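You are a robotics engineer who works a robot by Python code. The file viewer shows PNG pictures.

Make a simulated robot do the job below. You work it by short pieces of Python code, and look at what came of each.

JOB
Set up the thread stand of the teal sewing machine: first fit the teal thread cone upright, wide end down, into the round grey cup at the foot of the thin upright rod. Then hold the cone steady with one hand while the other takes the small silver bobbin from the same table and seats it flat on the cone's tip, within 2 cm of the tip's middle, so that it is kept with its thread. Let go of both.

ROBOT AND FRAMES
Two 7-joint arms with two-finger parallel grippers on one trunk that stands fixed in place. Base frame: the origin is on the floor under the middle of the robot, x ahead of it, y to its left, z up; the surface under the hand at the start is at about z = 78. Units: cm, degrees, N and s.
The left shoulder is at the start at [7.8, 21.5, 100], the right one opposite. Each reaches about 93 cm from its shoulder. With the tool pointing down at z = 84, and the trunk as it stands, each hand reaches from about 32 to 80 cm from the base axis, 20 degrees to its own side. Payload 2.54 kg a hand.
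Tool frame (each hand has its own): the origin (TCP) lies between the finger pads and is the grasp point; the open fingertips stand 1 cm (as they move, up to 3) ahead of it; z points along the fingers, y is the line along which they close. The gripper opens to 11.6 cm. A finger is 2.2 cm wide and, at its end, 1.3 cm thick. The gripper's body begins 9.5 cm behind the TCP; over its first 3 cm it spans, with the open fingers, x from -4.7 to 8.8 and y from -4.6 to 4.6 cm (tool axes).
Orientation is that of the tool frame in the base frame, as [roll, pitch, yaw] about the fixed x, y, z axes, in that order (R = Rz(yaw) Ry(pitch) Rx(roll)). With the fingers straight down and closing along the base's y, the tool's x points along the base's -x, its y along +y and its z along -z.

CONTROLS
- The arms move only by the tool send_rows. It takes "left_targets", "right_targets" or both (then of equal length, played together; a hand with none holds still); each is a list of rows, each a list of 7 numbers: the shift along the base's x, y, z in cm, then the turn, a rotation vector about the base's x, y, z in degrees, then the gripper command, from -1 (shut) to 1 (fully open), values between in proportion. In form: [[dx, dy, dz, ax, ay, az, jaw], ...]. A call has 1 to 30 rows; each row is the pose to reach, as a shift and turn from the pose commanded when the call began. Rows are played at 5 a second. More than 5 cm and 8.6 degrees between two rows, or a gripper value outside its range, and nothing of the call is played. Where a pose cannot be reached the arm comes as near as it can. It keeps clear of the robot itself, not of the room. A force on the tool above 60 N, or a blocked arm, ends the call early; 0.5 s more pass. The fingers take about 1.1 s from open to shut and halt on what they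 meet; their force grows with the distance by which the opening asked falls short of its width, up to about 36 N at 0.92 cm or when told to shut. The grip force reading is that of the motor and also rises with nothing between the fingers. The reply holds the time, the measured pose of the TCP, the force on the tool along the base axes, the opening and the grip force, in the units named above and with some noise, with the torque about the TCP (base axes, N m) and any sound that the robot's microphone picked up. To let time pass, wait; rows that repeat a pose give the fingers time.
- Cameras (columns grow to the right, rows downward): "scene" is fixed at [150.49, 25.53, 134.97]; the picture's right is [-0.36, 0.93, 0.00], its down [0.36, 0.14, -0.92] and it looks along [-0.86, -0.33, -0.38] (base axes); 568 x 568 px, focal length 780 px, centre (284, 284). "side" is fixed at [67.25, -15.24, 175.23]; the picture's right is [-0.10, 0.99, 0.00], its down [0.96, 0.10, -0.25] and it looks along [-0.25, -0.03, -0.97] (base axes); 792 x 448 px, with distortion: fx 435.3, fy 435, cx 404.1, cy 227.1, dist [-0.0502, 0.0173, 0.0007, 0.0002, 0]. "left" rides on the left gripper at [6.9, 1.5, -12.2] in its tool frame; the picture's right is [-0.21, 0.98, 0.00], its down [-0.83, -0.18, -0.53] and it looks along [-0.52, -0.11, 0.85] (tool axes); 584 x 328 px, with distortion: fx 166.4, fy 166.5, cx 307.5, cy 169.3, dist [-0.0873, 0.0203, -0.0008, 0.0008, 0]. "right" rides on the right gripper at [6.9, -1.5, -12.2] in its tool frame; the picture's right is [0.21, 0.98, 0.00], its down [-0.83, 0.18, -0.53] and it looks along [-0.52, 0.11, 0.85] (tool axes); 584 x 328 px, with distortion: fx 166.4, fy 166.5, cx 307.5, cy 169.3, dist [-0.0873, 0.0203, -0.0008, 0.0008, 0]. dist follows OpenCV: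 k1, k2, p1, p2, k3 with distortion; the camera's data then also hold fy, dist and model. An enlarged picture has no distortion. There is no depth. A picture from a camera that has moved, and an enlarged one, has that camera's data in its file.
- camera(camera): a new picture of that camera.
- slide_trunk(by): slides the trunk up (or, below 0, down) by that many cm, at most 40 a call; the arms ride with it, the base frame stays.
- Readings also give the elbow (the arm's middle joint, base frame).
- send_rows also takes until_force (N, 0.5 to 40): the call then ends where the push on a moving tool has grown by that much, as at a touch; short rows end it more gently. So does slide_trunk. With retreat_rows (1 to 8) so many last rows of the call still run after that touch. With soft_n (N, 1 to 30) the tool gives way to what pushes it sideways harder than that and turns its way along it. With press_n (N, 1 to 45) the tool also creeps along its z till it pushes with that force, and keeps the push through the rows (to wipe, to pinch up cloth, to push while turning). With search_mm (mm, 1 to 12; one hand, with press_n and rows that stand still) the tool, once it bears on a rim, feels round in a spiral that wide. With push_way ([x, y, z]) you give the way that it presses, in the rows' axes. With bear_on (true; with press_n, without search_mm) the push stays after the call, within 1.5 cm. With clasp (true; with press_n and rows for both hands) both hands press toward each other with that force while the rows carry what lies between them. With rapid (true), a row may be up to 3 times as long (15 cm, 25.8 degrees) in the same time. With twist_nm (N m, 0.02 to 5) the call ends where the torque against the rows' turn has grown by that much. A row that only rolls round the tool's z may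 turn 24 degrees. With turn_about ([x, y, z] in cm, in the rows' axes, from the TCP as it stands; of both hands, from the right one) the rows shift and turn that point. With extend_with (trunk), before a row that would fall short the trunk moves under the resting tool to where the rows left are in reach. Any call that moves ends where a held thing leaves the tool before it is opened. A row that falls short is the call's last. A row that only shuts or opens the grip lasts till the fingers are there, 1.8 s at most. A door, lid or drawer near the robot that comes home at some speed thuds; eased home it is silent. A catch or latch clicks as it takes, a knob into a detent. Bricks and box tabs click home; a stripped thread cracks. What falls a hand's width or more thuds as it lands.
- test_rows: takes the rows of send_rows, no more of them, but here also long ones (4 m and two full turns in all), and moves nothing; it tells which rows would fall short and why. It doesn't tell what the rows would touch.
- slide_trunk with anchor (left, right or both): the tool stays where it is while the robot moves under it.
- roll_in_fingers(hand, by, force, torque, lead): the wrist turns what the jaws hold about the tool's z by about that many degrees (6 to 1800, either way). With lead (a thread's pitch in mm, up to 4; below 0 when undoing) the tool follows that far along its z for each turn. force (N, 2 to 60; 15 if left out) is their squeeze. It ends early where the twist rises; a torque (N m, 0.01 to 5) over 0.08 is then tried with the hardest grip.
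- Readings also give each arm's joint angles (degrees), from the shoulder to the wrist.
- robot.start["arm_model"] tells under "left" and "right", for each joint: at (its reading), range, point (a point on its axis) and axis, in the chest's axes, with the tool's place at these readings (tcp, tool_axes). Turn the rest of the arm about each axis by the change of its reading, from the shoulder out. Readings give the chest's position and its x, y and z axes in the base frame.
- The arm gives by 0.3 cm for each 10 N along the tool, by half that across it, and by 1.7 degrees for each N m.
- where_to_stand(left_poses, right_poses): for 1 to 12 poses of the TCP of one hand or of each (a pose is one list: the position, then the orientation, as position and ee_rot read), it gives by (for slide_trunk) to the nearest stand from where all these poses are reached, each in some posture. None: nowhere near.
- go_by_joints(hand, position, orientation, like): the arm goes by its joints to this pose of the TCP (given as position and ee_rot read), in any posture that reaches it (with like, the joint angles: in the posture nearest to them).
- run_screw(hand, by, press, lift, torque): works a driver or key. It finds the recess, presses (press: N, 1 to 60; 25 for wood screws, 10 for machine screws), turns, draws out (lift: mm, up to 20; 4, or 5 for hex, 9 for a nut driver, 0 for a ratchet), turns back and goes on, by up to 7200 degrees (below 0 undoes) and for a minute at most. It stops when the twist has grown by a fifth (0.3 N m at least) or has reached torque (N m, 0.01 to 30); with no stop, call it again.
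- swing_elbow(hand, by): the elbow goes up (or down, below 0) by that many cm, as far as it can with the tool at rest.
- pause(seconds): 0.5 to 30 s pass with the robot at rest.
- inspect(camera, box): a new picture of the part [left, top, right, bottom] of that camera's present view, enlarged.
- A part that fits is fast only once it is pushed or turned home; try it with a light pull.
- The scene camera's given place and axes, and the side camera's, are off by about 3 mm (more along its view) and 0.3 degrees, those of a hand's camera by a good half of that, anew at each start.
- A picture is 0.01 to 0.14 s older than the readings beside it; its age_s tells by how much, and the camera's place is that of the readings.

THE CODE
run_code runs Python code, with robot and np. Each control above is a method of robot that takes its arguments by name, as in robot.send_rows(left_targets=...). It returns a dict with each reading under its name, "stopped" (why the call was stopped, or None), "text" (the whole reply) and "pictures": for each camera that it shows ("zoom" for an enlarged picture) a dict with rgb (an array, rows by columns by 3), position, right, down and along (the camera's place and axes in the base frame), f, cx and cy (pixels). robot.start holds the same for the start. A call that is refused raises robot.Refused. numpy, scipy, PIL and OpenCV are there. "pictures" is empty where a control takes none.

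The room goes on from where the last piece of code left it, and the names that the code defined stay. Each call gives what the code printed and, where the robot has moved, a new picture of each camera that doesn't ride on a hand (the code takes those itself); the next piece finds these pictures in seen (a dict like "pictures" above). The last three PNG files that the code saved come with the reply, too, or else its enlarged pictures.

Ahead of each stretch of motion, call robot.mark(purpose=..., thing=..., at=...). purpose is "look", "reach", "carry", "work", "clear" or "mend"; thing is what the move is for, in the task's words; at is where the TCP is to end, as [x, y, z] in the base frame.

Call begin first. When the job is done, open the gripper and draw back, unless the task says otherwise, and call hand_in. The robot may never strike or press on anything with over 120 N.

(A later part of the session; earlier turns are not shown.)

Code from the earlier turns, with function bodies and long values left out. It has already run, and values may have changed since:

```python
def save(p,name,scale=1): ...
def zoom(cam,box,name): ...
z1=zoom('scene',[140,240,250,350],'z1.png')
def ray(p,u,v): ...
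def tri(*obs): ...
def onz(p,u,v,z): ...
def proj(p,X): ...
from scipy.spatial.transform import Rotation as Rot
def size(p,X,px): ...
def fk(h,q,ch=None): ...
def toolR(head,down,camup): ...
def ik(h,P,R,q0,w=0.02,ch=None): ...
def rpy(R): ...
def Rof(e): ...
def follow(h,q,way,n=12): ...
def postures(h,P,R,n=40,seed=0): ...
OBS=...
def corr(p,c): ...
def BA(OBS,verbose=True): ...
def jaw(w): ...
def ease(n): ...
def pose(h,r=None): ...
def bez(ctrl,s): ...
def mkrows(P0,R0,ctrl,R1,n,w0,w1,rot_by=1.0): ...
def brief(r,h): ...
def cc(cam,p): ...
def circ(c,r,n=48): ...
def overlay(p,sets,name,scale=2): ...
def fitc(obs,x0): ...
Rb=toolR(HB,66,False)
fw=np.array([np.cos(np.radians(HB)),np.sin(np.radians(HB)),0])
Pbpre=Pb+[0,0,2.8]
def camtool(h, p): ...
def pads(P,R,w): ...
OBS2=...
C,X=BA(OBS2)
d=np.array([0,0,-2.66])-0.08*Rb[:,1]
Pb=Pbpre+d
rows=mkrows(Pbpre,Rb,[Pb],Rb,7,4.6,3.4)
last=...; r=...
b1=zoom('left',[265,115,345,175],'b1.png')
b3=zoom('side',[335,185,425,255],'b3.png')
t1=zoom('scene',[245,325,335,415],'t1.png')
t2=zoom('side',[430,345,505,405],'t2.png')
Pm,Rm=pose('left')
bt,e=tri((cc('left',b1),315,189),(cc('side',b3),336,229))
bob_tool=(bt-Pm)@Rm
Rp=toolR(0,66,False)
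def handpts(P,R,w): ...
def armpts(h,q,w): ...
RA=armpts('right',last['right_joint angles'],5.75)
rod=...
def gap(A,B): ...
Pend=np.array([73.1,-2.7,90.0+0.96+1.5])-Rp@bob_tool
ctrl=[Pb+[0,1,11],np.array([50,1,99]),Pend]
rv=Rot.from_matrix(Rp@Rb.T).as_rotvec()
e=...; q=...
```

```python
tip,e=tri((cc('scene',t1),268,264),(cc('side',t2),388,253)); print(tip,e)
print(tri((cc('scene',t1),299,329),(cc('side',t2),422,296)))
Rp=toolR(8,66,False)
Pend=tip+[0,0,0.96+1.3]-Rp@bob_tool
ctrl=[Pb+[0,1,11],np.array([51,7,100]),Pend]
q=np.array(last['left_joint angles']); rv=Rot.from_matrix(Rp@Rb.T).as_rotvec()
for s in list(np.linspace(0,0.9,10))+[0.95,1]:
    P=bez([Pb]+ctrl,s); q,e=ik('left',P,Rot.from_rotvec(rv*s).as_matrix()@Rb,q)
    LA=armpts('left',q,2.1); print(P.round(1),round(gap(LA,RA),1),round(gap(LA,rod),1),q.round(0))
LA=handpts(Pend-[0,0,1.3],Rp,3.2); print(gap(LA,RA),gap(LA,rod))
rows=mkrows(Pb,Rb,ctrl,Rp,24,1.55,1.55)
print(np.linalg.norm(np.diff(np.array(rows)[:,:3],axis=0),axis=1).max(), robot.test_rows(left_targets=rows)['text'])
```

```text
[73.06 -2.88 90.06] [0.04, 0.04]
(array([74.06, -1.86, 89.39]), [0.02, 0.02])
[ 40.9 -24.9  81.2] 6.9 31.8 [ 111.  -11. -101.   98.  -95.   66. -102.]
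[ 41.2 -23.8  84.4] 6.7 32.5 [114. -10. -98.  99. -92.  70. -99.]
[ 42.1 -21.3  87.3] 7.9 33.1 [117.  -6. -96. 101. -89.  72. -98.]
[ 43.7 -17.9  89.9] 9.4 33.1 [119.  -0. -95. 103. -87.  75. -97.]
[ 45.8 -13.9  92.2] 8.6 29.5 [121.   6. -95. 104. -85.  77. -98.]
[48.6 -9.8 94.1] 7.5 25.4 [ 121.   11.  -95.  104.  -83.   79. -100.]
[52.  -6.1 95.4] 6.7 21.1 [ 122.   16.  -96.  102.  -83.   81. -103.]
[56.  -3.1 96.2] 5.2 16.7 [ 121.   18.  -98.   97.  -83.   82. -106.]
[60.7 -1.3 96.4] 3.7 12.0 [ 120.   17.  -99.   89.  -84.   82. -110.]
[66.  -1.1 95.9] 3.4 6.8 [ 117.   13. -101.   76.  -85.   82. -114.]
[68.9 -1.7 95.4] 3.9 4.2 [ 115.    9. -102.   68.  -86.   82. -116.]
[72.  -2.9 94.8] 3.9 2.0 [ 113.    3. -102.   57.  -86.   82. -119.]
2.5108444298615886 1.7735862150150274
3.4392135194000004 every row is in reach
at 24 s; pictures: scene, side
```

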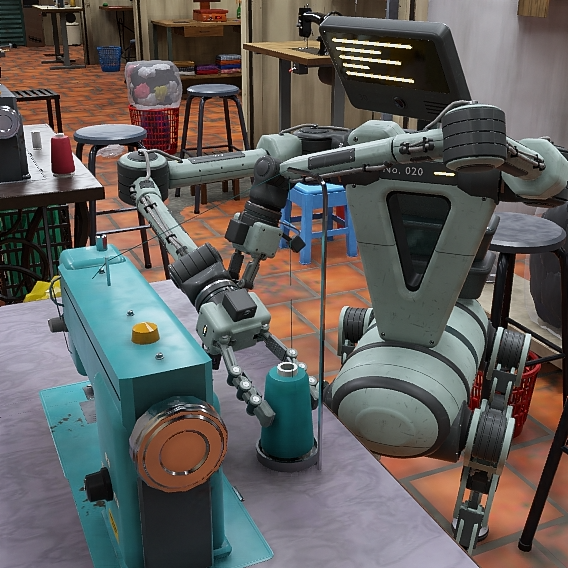

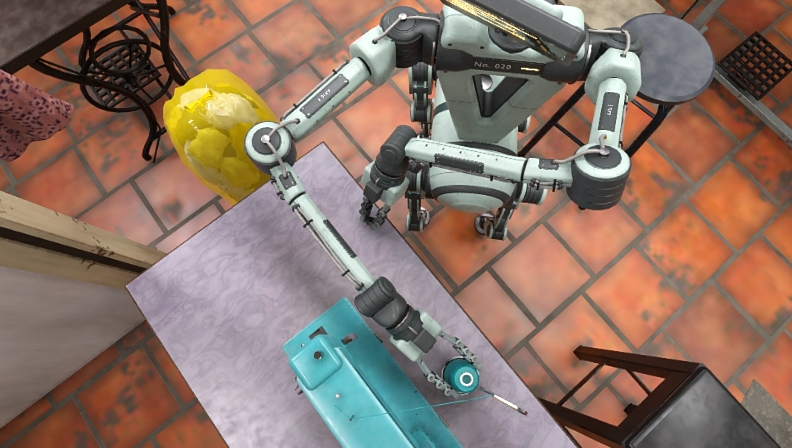

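```python
robot.mark(purpose='carry',thing='small silver bobbin',at=[float(v) for v in Pend-[0,0,1.3]])
r=robot.send_rows(left_targets=rows); last=r; print(r['text']); print(Pend)
t1=zoom('scene',[245,305,335,395],'t1.png')
t2=zoom('side',[430,345,505,405],'t2.png')
b1=zoom('left',[260,105,350,175],'b1.png')
```

```text
clock: 28.9
left_position: [71.83, -2.87, 94.82]
left_ee_rot: [180.0, 23.8, -171.7]
left_contact_force: [-0.2, -0.4, 0.2]
left_ft_torque: [0.03, 0.04, -0.01]
left_grip_width: 2.03
left_gripper_force: 14.5
left_joint angles: [112.7, 3.2, -101.7, 56.9, -86.2, 82.3, -118.9]
left_elbow: [40.4, 21.28, 113.24]
right_position: [72.42, -3.64, 85.75]
right_ee_rot: [-180.0, 64.9, -125.1]
right_contact_force: [0.4, -0.9, 0.7]
right_ft_torque: [-0.02, -0.01, 0.0]
right_grip_width: 5.75
right_gripper_force: 32.9
right_joint angles: [90.6, 42.4, -97.7, 87.9, 116.4, -19.7, -28.4]
right_elbow: [34.8, -43.77, 99.66]
left joints allow a turn about the tool's z of: [50.0, -290.0]
trunk travel left (down, up): [-23.6, 5.3]
chest position: [4.77, -0.0, 99.88]
chest axes: [[1.0, 0.0, -0.0001], [0.0, 1.0, 0.0], [0.0001, 0.0, 1.0]]
[71.98917376 -2.93357629 94.75644428]
t1.png (568, 568, 3) {'position': array([150.49,  25.53, 134.97]), 'right': array([-0.3578,  0.9338,  0.    ]), 'down': array([ 0.3588,  0.1375, -0.9233]), 'along': array([-0.8621, -0.3303, -0.3842]), 'f': 4924.5, 'cx': 246.1, 'cy': -132.5, 'age_s': 0.072}
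t2.png (447, 792, 3) {'position': array([ 67.25, -15.24, 175.23]), 'right': array([-0.104 ,  0.9946,  0.    ]), 'down': array([ 0.9618,  0.1006, -0.2546]), 'along': array([-0.2532, -0.0265, -0.967 ]), 'f': 3171.2, 'cx': -69.7, 'cy': -862.1, 'age_s': 0.07}
b1.png (327, 584, 3) {'position': array([ 60.53,  -2.91, 103.28]), 'right': array([0.0554, 0.9947, 0.0858]), 'down': array([ 0.5602, -0.1021,  0.822 ]), 'along': array([ 0.8266,  0.0026, -0.5629]), 'f': 763.9, 'cx': 303.8, 'cy': 300.8, 'age_s': 0.042}
at 29 s; pictures: scene, side, t1.png, t2.png, b1.png
```

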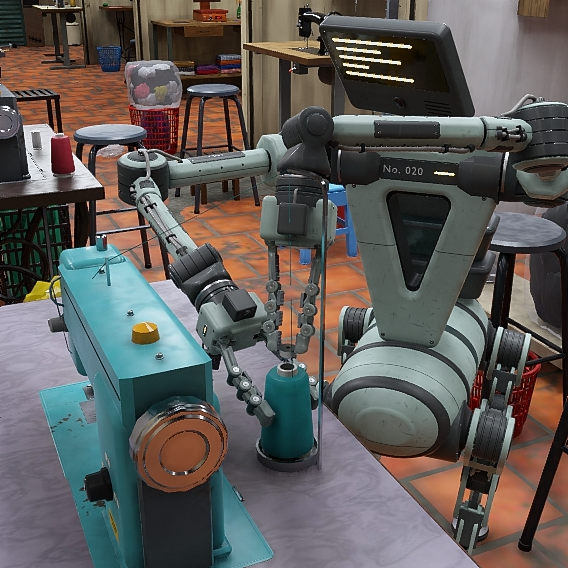

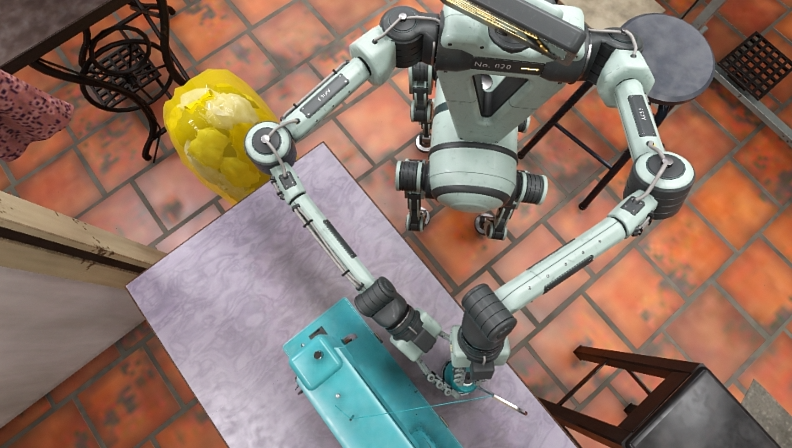

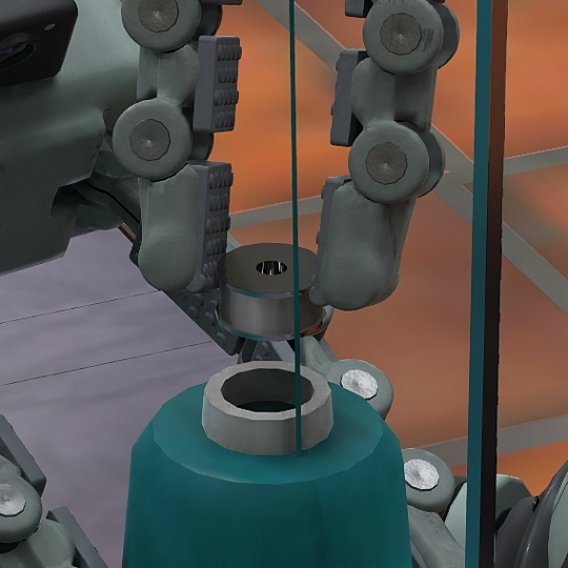

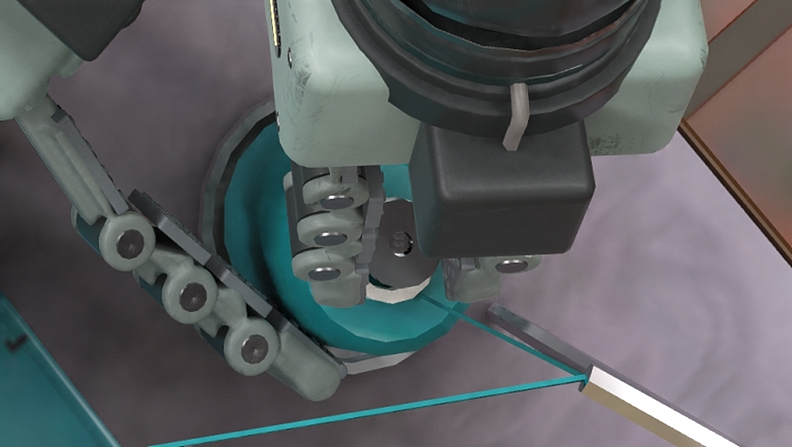

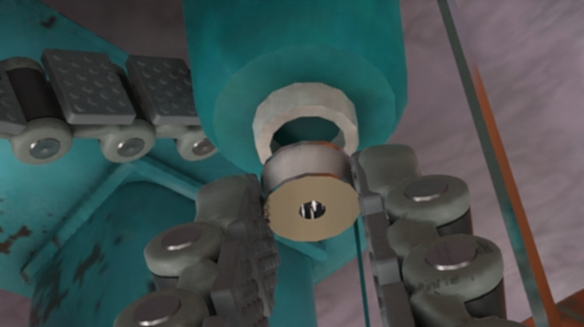

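```python
print(tri((cc('scene',t1),271,267),(cc('side',t2),401,243),(cc('left',b1),312,209)),tip)
t1=zoom('scene',[245,305,335,395],'t1.png')
t2=zoom('side',[430,345,505,405],'t2.png')
b1=zoom('left',[260,105,350,175],'b1.png')
print(camtool('left',b1)[0])
bt=tri((cc('scene',t1),271,267),(cc('side',t2),401,243))[0]; print(bt)
sets=[(circ(bt,1.06),'red'),(circ(tip,1.2),'yellow'),(circ(bt-[0,0,0.96],1.06),'cyan')]
overlay(cc('scene',t1),sets,'o1.png');overlay(cc('side',t2),sets,'o2.png');overlay(cc('left',b1),sets,'o3.png')
```

```text
(array([72.72, -2.93, 92.59]), [0.07, 0.1, 0.1]) [73.06 -2.88 90.06]
t1.png (568, 568, 3) {'position': array([150.49,  25.53, 134.97]), 'right': array([-0.3578,  0.9338,  0.    ]), 'down': array([ 0.3588,  0.1375, -0.9233]), 'along': array([-0.8621, -0.3303, -0.3842]), 'f': 4924.5, 'cx': 246.1, 'cy': -132.5, 'age_s': 0.072}
t2.png (447, 792, 3) {'position': array([ 67.25, -15.24, 175.23]), 'right': array([-0.104 ,  0.9946,  0.    ]), 'down': array([ 0.9618,  0.1006, -0.2546]), 'along': array([-0.2532, -0.0265, -0.967 ]), 'f': 3171.2, 'cx': -69.7, 'cy': -862.1, 'age_s': 0.07}
b1.png (327, 584, 3) {'position': array([ 60.53,  -2.91, 103.28]), 'right': array([0.0554, 0.9947, 0.0858]), 'down': array([ 0.5602, -0.1021,  0.822 ]), 'along': array([ 0.8266,  0.0026, -0.5629]), 'f': 763.9, 'cx': 303.8, 'cy': 300.8, 'age_s': 0.042}
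[71.96208908 -2.89682414 94.92965969]
[72.64 -2.95 92.47]
at 29 s; pictures: o1.png, o2.png, o3.png
```

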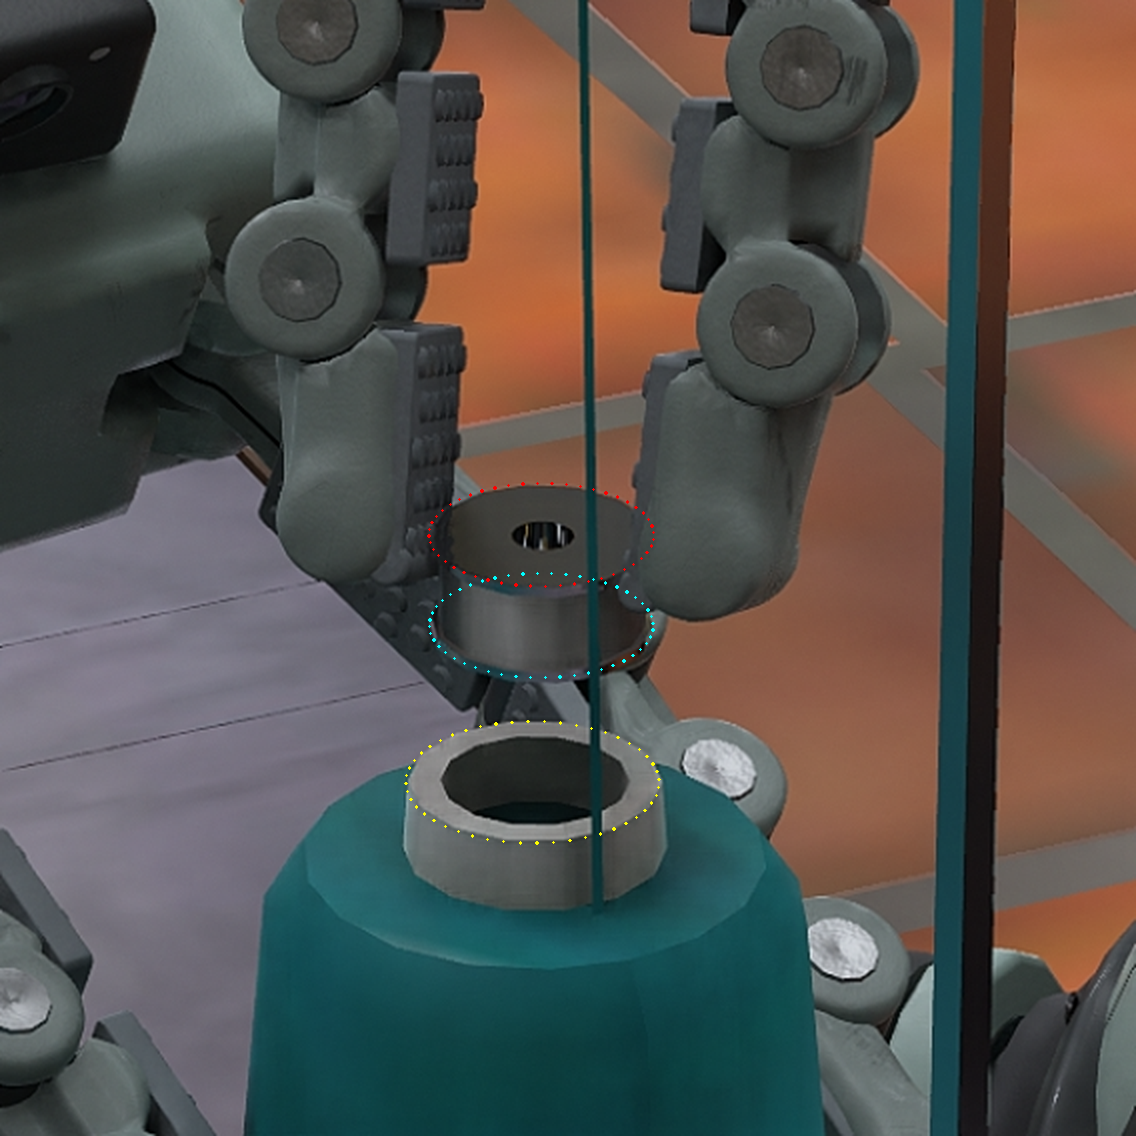

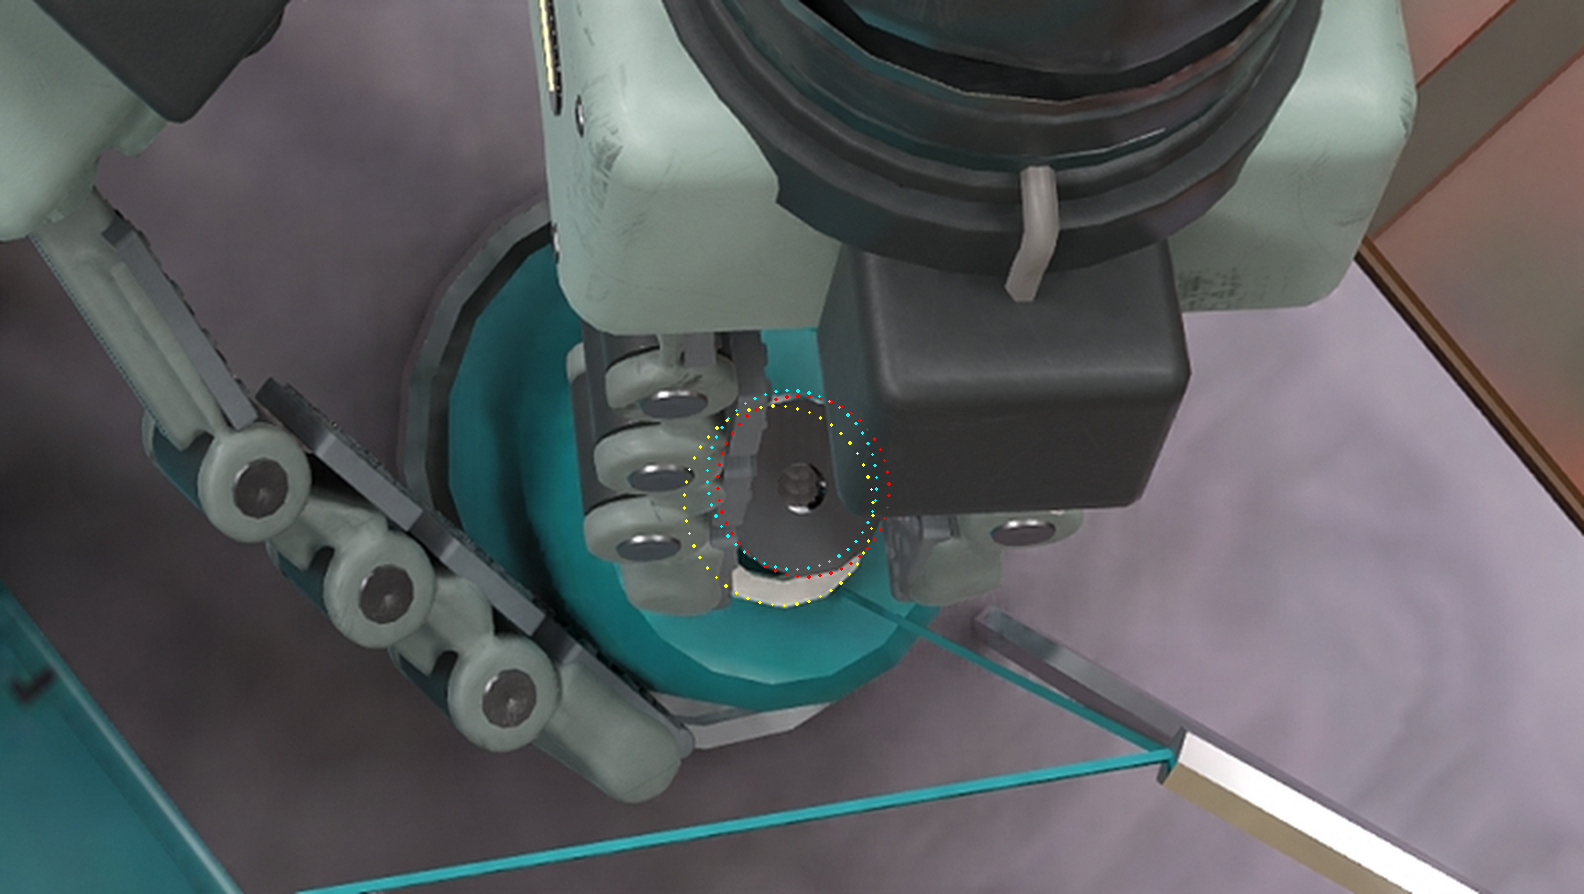

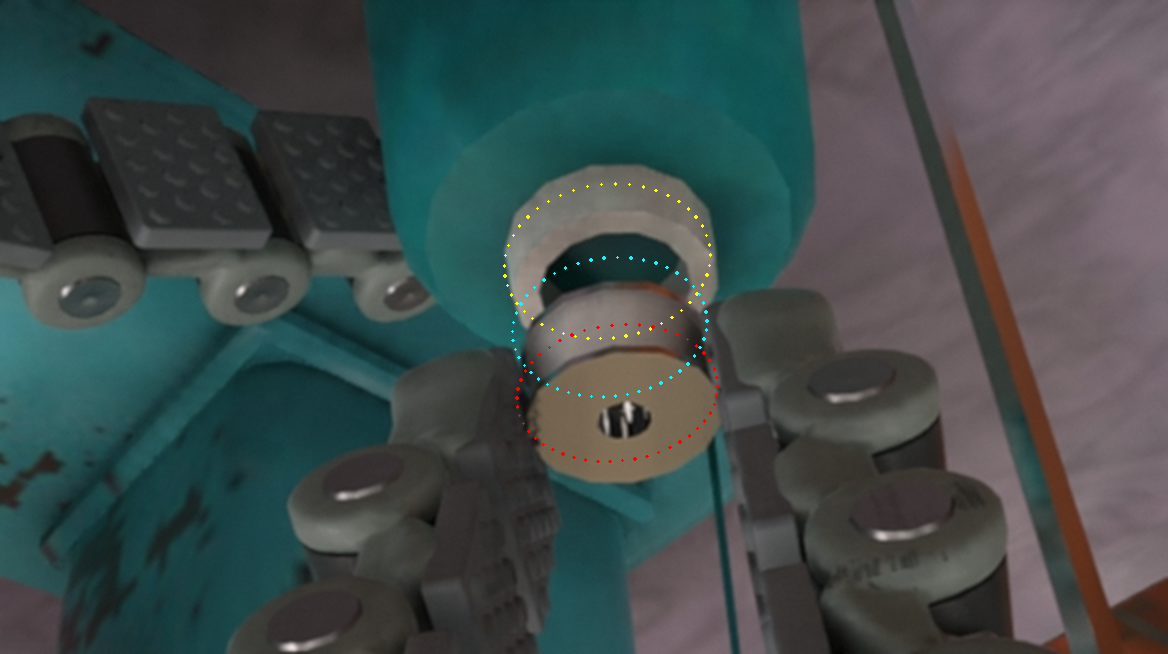

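```python
robot.mark(purpose='carry',thing='small silver bobbin',at=[float(v) for v in Pend+[0.39,0.06,-1.42]])
j=jaw(1.55)
rows=[[0.18,0.03,-0.2,0,0,0,j],[0.34,0.05,-0.5,0,0,0,j]]+[[0.39,0.06,-d,0,0,0,j] for d in (0.8,1.05,1.22,1.35,1.46,1.56,1.66,1.76)]
r=robot.send_rows(left_targets=rows,until_force=2.0); last=r; print(r['text'])
t1=zoom('scene',[245,315,335,405],'t1.png')
t2=zoom('side',[430,345,505,405],'t2.png')
b1=zoom('left',[260,105,350,175],'b1.png')
```

```text
clock: 31.6
left_position: [72.27, -2.85, 93.13]
left_ee_rot: [-179.9, 23.9, -171.7]
left_contact_force: [-0.1, 0.0, 1.1]
left_ft_torque: [-0.01, 0.0, 0.01]
left_grip_width: 2.03
left_gripper_force: 14.1
left_joint angles: [111.2, 3.1, -102.4, 56.9, -87.1, 80.8, -118.6]
left_elbow: [40.95, 21.46, 112.23]
right_position: [72.42, -3.64, 85.75]
right_ee_rot: [-179.8, 65.1, -125.0]
right_contact_force: [0.2, 1.0, -1.3]
right_ft_torque: [-0.01, 0.01, 0.01]
right_grip_width: 5.75
right_gripper_force: 33.0
right_joint angles: [90.6, 42.4, -97.7, 87.9, 116.4, -19.7, -28.5]
right_elbow: [34.8, -43.77, 99.66]
left joints allow a turn about the tool's z of: [50.0, -290.0]
trunk travel left (down, up): [-23.6, 5.3]
chest position: [4.76, -0.0, 99.88]
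chest axes: [[1.0, 0.0, 0.0], [0.0, 1.0, 0.0], [0.0, 0.0, 1.0]]
stopped in row 10 (left hand): the force on the tool changed by as much as was asked; the commanded pose now lies on the row's line, as far along as the tool got
t1.png (568, 568, 3) {'position': array([150.49,  25.53, 134.97]), 'right': array([-0.3578,  0.9338,  0.    ]), 'down': array([ 0.3588,  0.1375, -0.9233]), 'along': array([-0.8621, -0.3303, -0.3842]), 'f': 4924.5, 'cx': 246.1, 'cy': -195.6, 'age_s': 0.09}
t2.png (447, 792, 3) {'position': array([ 67.25, -15.24, 175.23]), 'right': array([-0.104 ,  0.9946,  0.    ]), 'down': array([ 0.9618,  0.1006, -0.2546]), 'along': array([-0.2532, -0.0265, -0.967 ]), 'f': 3171.2, 'cx': -69.7, 'cy': -862.1, 'age_s': 0.088}
b1.png (327, 584, 3) {'position': array([ 61.01,  -2.92, 101.43]), 'right': array([0.0563, 0.9948, 0.0846]), 'down': array([ 0.5595, -0.1016,  0.8226]), 'along': array([ 0.8269,  0.001 , -0.5624]), 'f': 763.9, 'cx': 303.8, 'cy': 300.8, 'age_s': 0.027}
at 32 s; pictures: scene, side, t1.png, t2.png, b1.png
```

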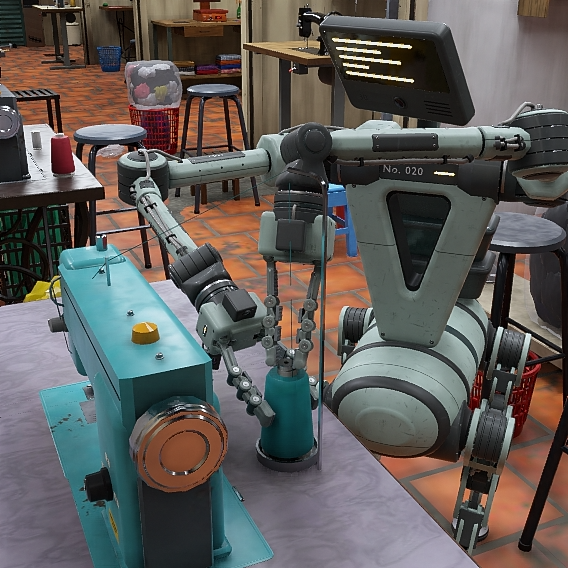

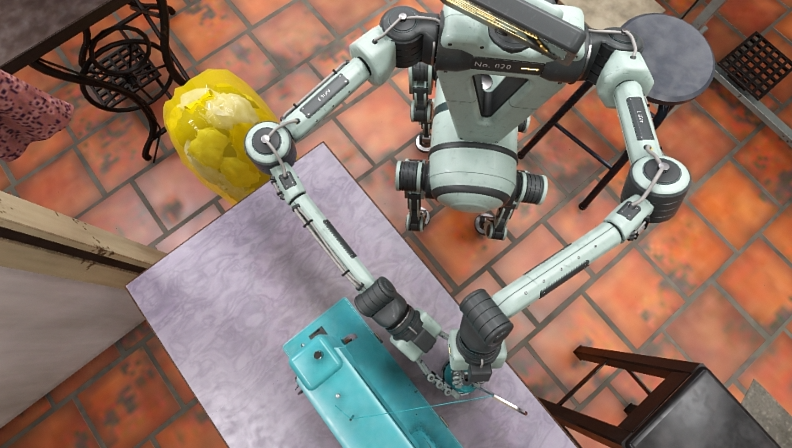

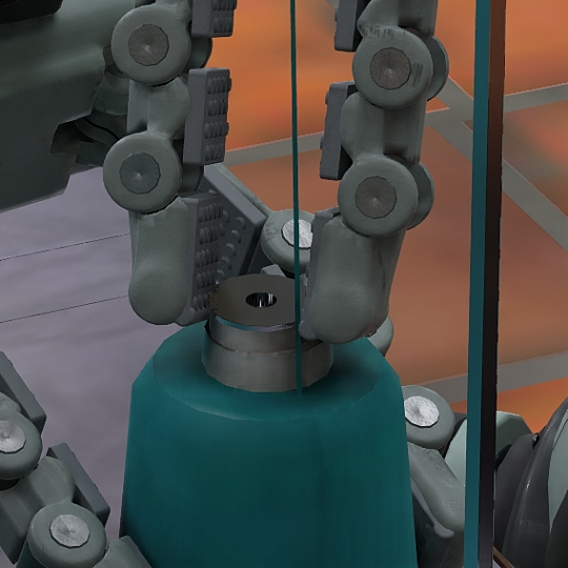

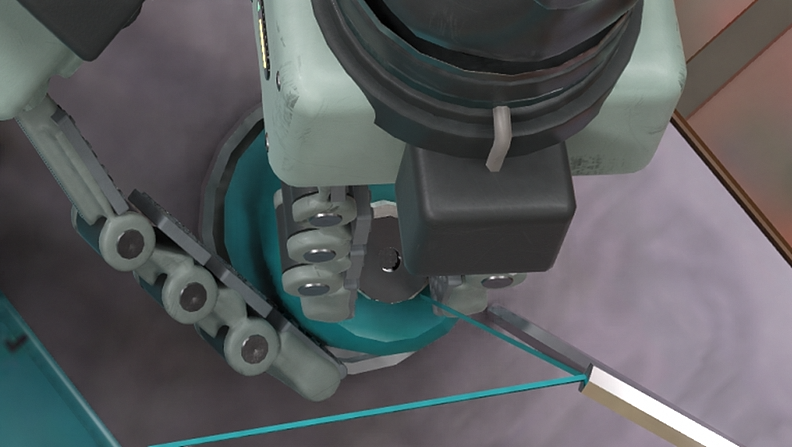

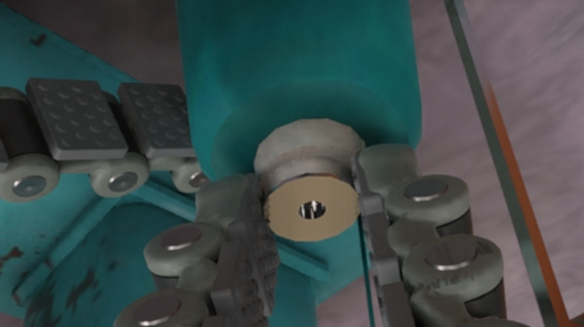

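```python
print(tri((cc('scene',t1),261,299),(cc('side',t2),390,260)),tip)
PL,RL=pose('left'); Pout=np.array([57,6,101.])
robot.mark(purpose='clear',thing='small silver bobbin',at=[float(v) for v in Pout])
rows=[[0,0,0,0,0,0,jaw(3.3)]]+mkrows(PL,RL,[PL+[-1.2,-0.2,5],PL+[-9,0,7],Pout],RL,13,3.3,3.3)
for k,w in zip(range(-4,0),(4.5,6,7.5,9)): rows[k][6]=jaw(w)
print([ (round(gap(handpts(PL+np.array(x[:3]),RL,(x[6]+1)*5.8),rod),1),round(gap(handpts(PL+np.array(x[:3]),RL,(x[6]+1)*5.8),RA),1)) for x in rows])
r=robot.send_rows(left_targets=rows); last=r; print(r['text'])
t1=zoom('scene',[245,325,335,415],'t1.png')
t2=zoom('side',[430,345,505,405],'t2.png')
```

```text
(array([73.19, -2.94, 90.72]), [0.01, 0.01]) [73.06 -2.88 90.06]
[(np.float64(1.5), np.float64(2.2)), (np.float64(1.6), np.float64(2.4)), (np.float64(1.7), np.float64(2.9)), (np.float64(2.1), np.float64(3.7)), (np.float64(2.9), np.float64(3.6)), (np.float64(4.0), np.float64(3.4)), (np.float64(5.6), np.float64(3.4)), (np.float64(7.4), np.float64(4.3)), (np.float64(9.5), np.float64(5.7)), (np.float64(11.5), np.float64(7.4)), (np.float64(12.9), np.float64(8.8)), (np.float64(14.0), np.float64(9.9)), (np.float64(14.7), np.float64(10.5)), (np.float64(14.9), np.float64(10.3))]
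clock: 35.4
left_position: [57.31, 6.23, 100.95]
left_ee_rot: [-179.8, 24.1, -171.6]
left_contact_force: [-1.1, -0.4, 0.1]
left_ft_torque: [-0.02, 0.02, -0.03]
left_grip_width: 9.0
left_gripper_force: 0.0
left_joint angles: [125.1, 27.3, -97.3, 97.0, -81.4, 89.7, -103.5]
left_elbow: [33.93, 35.82, 118.34]
right_position: [72.42, -3.64, 85.75]
right_ee_rot: [-179.8, 65.0, -125.0]
right_contact_force: [0.7, -0.1, 0.1]
right_ft_torque: [-0.03, 0.0, -0.07]
right_grip_width: 5.75
right_gripper_force: 32.8
right_joint angles: [90.6, 42.4, -97.7, 87.9, 116.4, -19.8, -28.4]
right_elbow: [34.8, -43.77, 99.66]
left joints allow a turn about the tool's z of: [60.0, -280.0]
trunk travel left (down, up): [-23.6, 5.3]
chest position: [4.76, 0.01, 99.87]
chest axes: [[1.0, 0.0, 0.0], [0.0, 1.0, -0.0001], [0.0, 0.0001, 1.0]]
t1.png (568, 568, 3) {'position': array([150.49,  25.53, 134.97]), 'right': array([-0.3578,  0.9338,  0.    ]), 'down': array([ 0.3588,  0.1375, -0.9233]), 'along': array([-0.8621, -0.3303, -0.3842]), 'f': 4924.5, 'cx': 246.1, 'cy': -258.8, 'age_s': 0.072}
t2.png (447, 792, 3) {'position': array([ 67.25, -15.24, 175.23]), 'right': array([-0.104 ,  0.9946,  0.    ]), 'down': array([ 0.9618,  0.1006, -0.2546]), 'along': array([-0.2532, -0.0265, -0.967 ]), 'f': 3171.2, 'cx': -69.7, 'cy': -862.1, 'age_s': 0.07}
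at 35 s; pictures: scene, side, t1.png, t2.png
```

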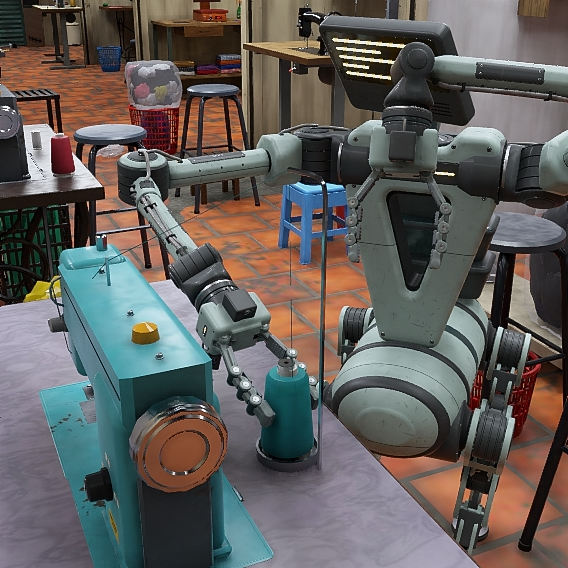

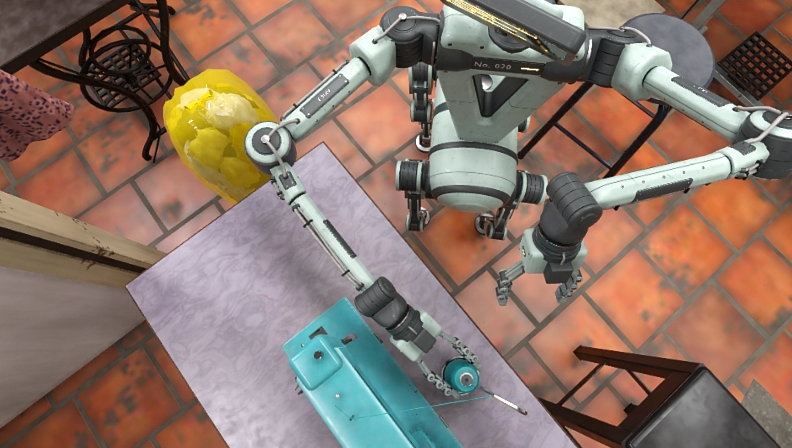

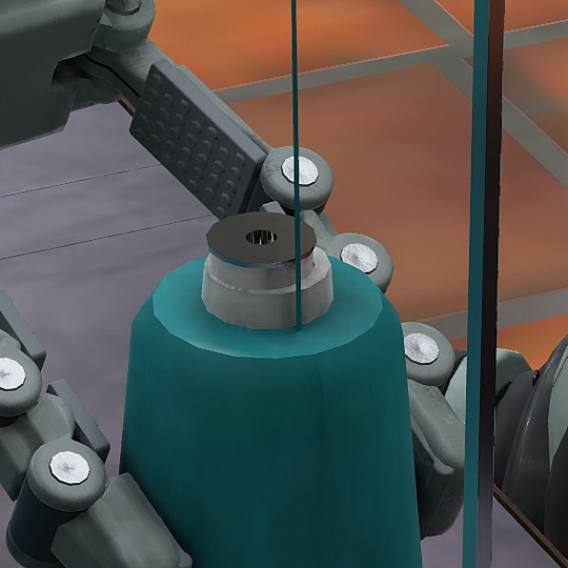

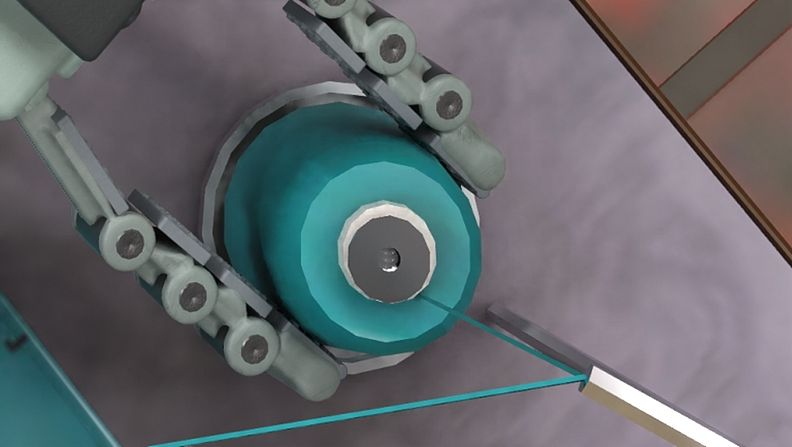

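```python
PR,RR=pose('right'); Pout=PR+np.array([-12,-13,7.5])
robot.mark(purpose='clear',thing='teal thread cone',at=[float(v) for v in Pout])
rows=[[0,0,0,0,0,0,jaw(9.0)]]+mkrows(PR,RR,[PR-9*RR[:,2],Pout],RR,11,9.0,11.6)
r=robot.send_rows(right_targets=rows); last=r; print(r['text'])
f1=zoom('scene',[220,340,360,480],'f1.png')
f2=zoom('side',[430,345,505,405],'f2.png')
f3=zoom('right',[265,55,355,150],'f3.png')
```

```text
clock: 38.8
left_position: [57.33, 6.19, 100.94]
left_ee_rot: [-179.7, 23.9, -171.6]
left_contact_force: [0.0, -0.2, -0.2]
left_ft_torque: [-0.01, 0.0, -0.01]
left_grip_width: 9.0
left_gripper_force: 0.1
left_joint angles: [125.1, 27.3, -97.3, 96.9, -81.4, 89.8, -103.5]
left_elbow: [34.13, 35.71, 118.33]
right_position: [60.41, -16.6, 93.32]
right_ee_rot: [179.8, 65.1, -125.5]
right_contact_force: [0.7, -0.3, -0.3]
right_ft_torque: [-0.01, 0.0, 0.01]
right_grip_width: 11.58
right_gripper_force: 0.1
right_joint angles: [96.8, 71.7, -92.4, 111.3, 120.3, -31.5, -29.7]
right_elbow: [20.72, -54.21, 101.54]
right joints allow a turn about the tool's z of: [230.0, -150.0]
trunk travel left (down, up): [-23.6, 5.3]
chest position: [4.76, -0.0, 99.89]
chest axes: [[1.0, 0.0, 0.0], [0.0, 1.0, 0.0], [0.0, 0.0, 1.0]]
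f1.png (568, 568, 3) {'position': array([150.49,  25.53, 134.97]), 'right': array([-0.3578,  0.9338,  0.    ]), 'down': array([ 0.3588,  0.1375, -0.9233]), 'along': array([-0.8621, -0.3303, -0.3842]), 'f': 3165.7, 'cx': 259.7, 'cy': -227.2, 'age_s': 0.07}
f2.png (447, 792, 3) {'position': array([ 67.25, -15.24, 175.23]), 'right': array([-0.104 ,  0.9946,  0.    ]), 'down': array([ 0.9618,  0.1006, -0.2546]), 'along': array([-0.2532, -0.0265, -0.967 ]), 'f': 3171.2, 'cx': -69.7, 'cy': -862.1, 'age_s': 0.068}
f3.png (327, 584, 3) {'position': array([ 53.51, -28.89,  92.29]), 'right': array([-0.8498,  0.4913, -0.1911]), 'down': array([-0.224 , -0.0084,  0.9745]), 'along': array([0.4771, 0.8709, 0.1172]), 'f': 544.5, 'cx': 283.6, 'cy': 390.5, 'age_s': 0.03}
at 39 s; pictures: scene, side, f1.png, f2.png, f3.png
```

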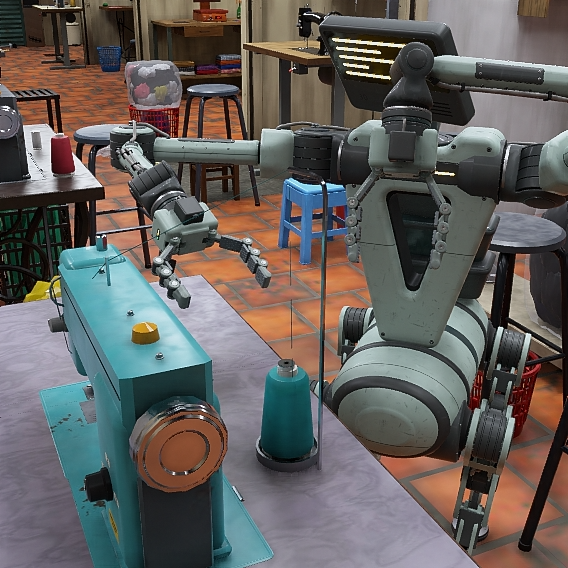

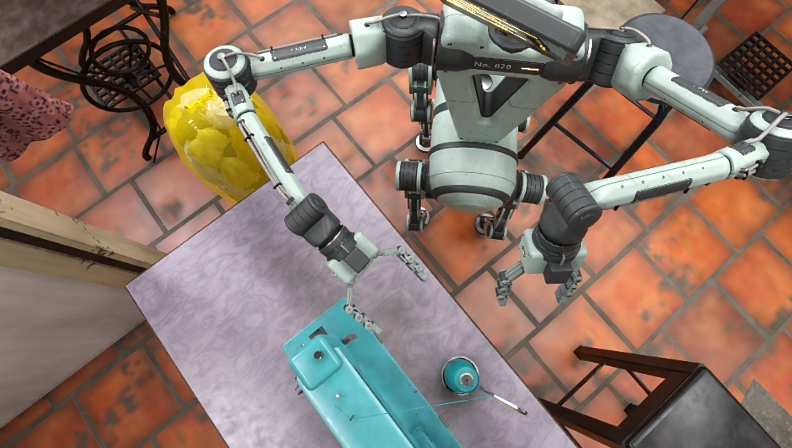

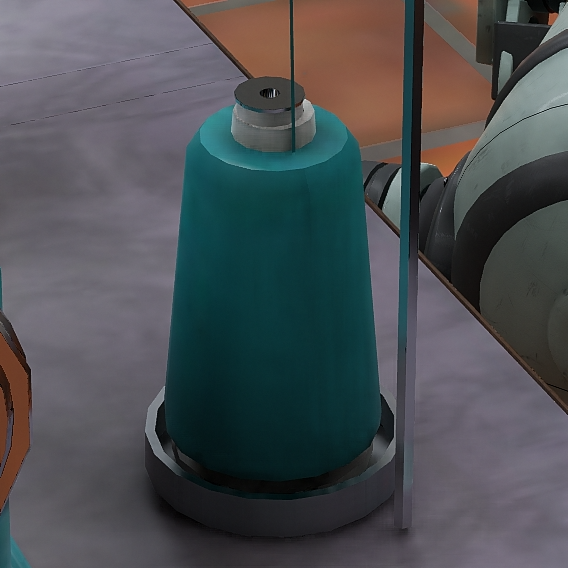

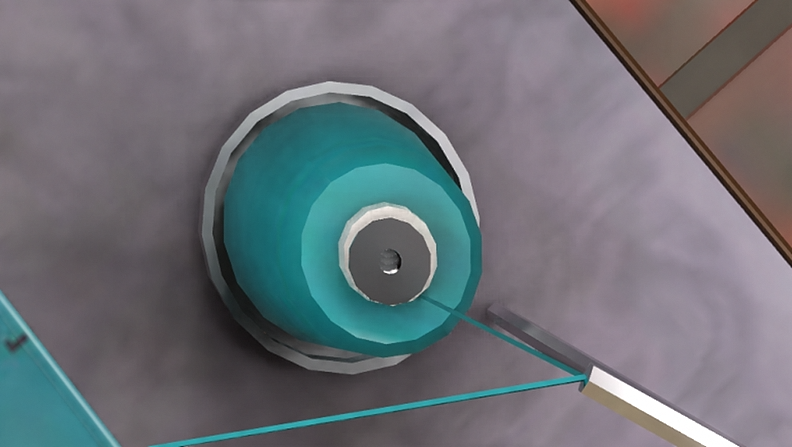

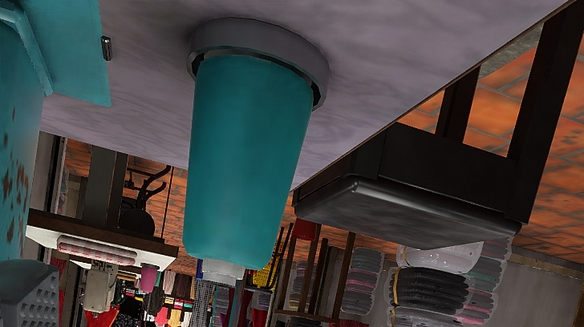

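Request:
hand_in()

```text
Handed in.
```

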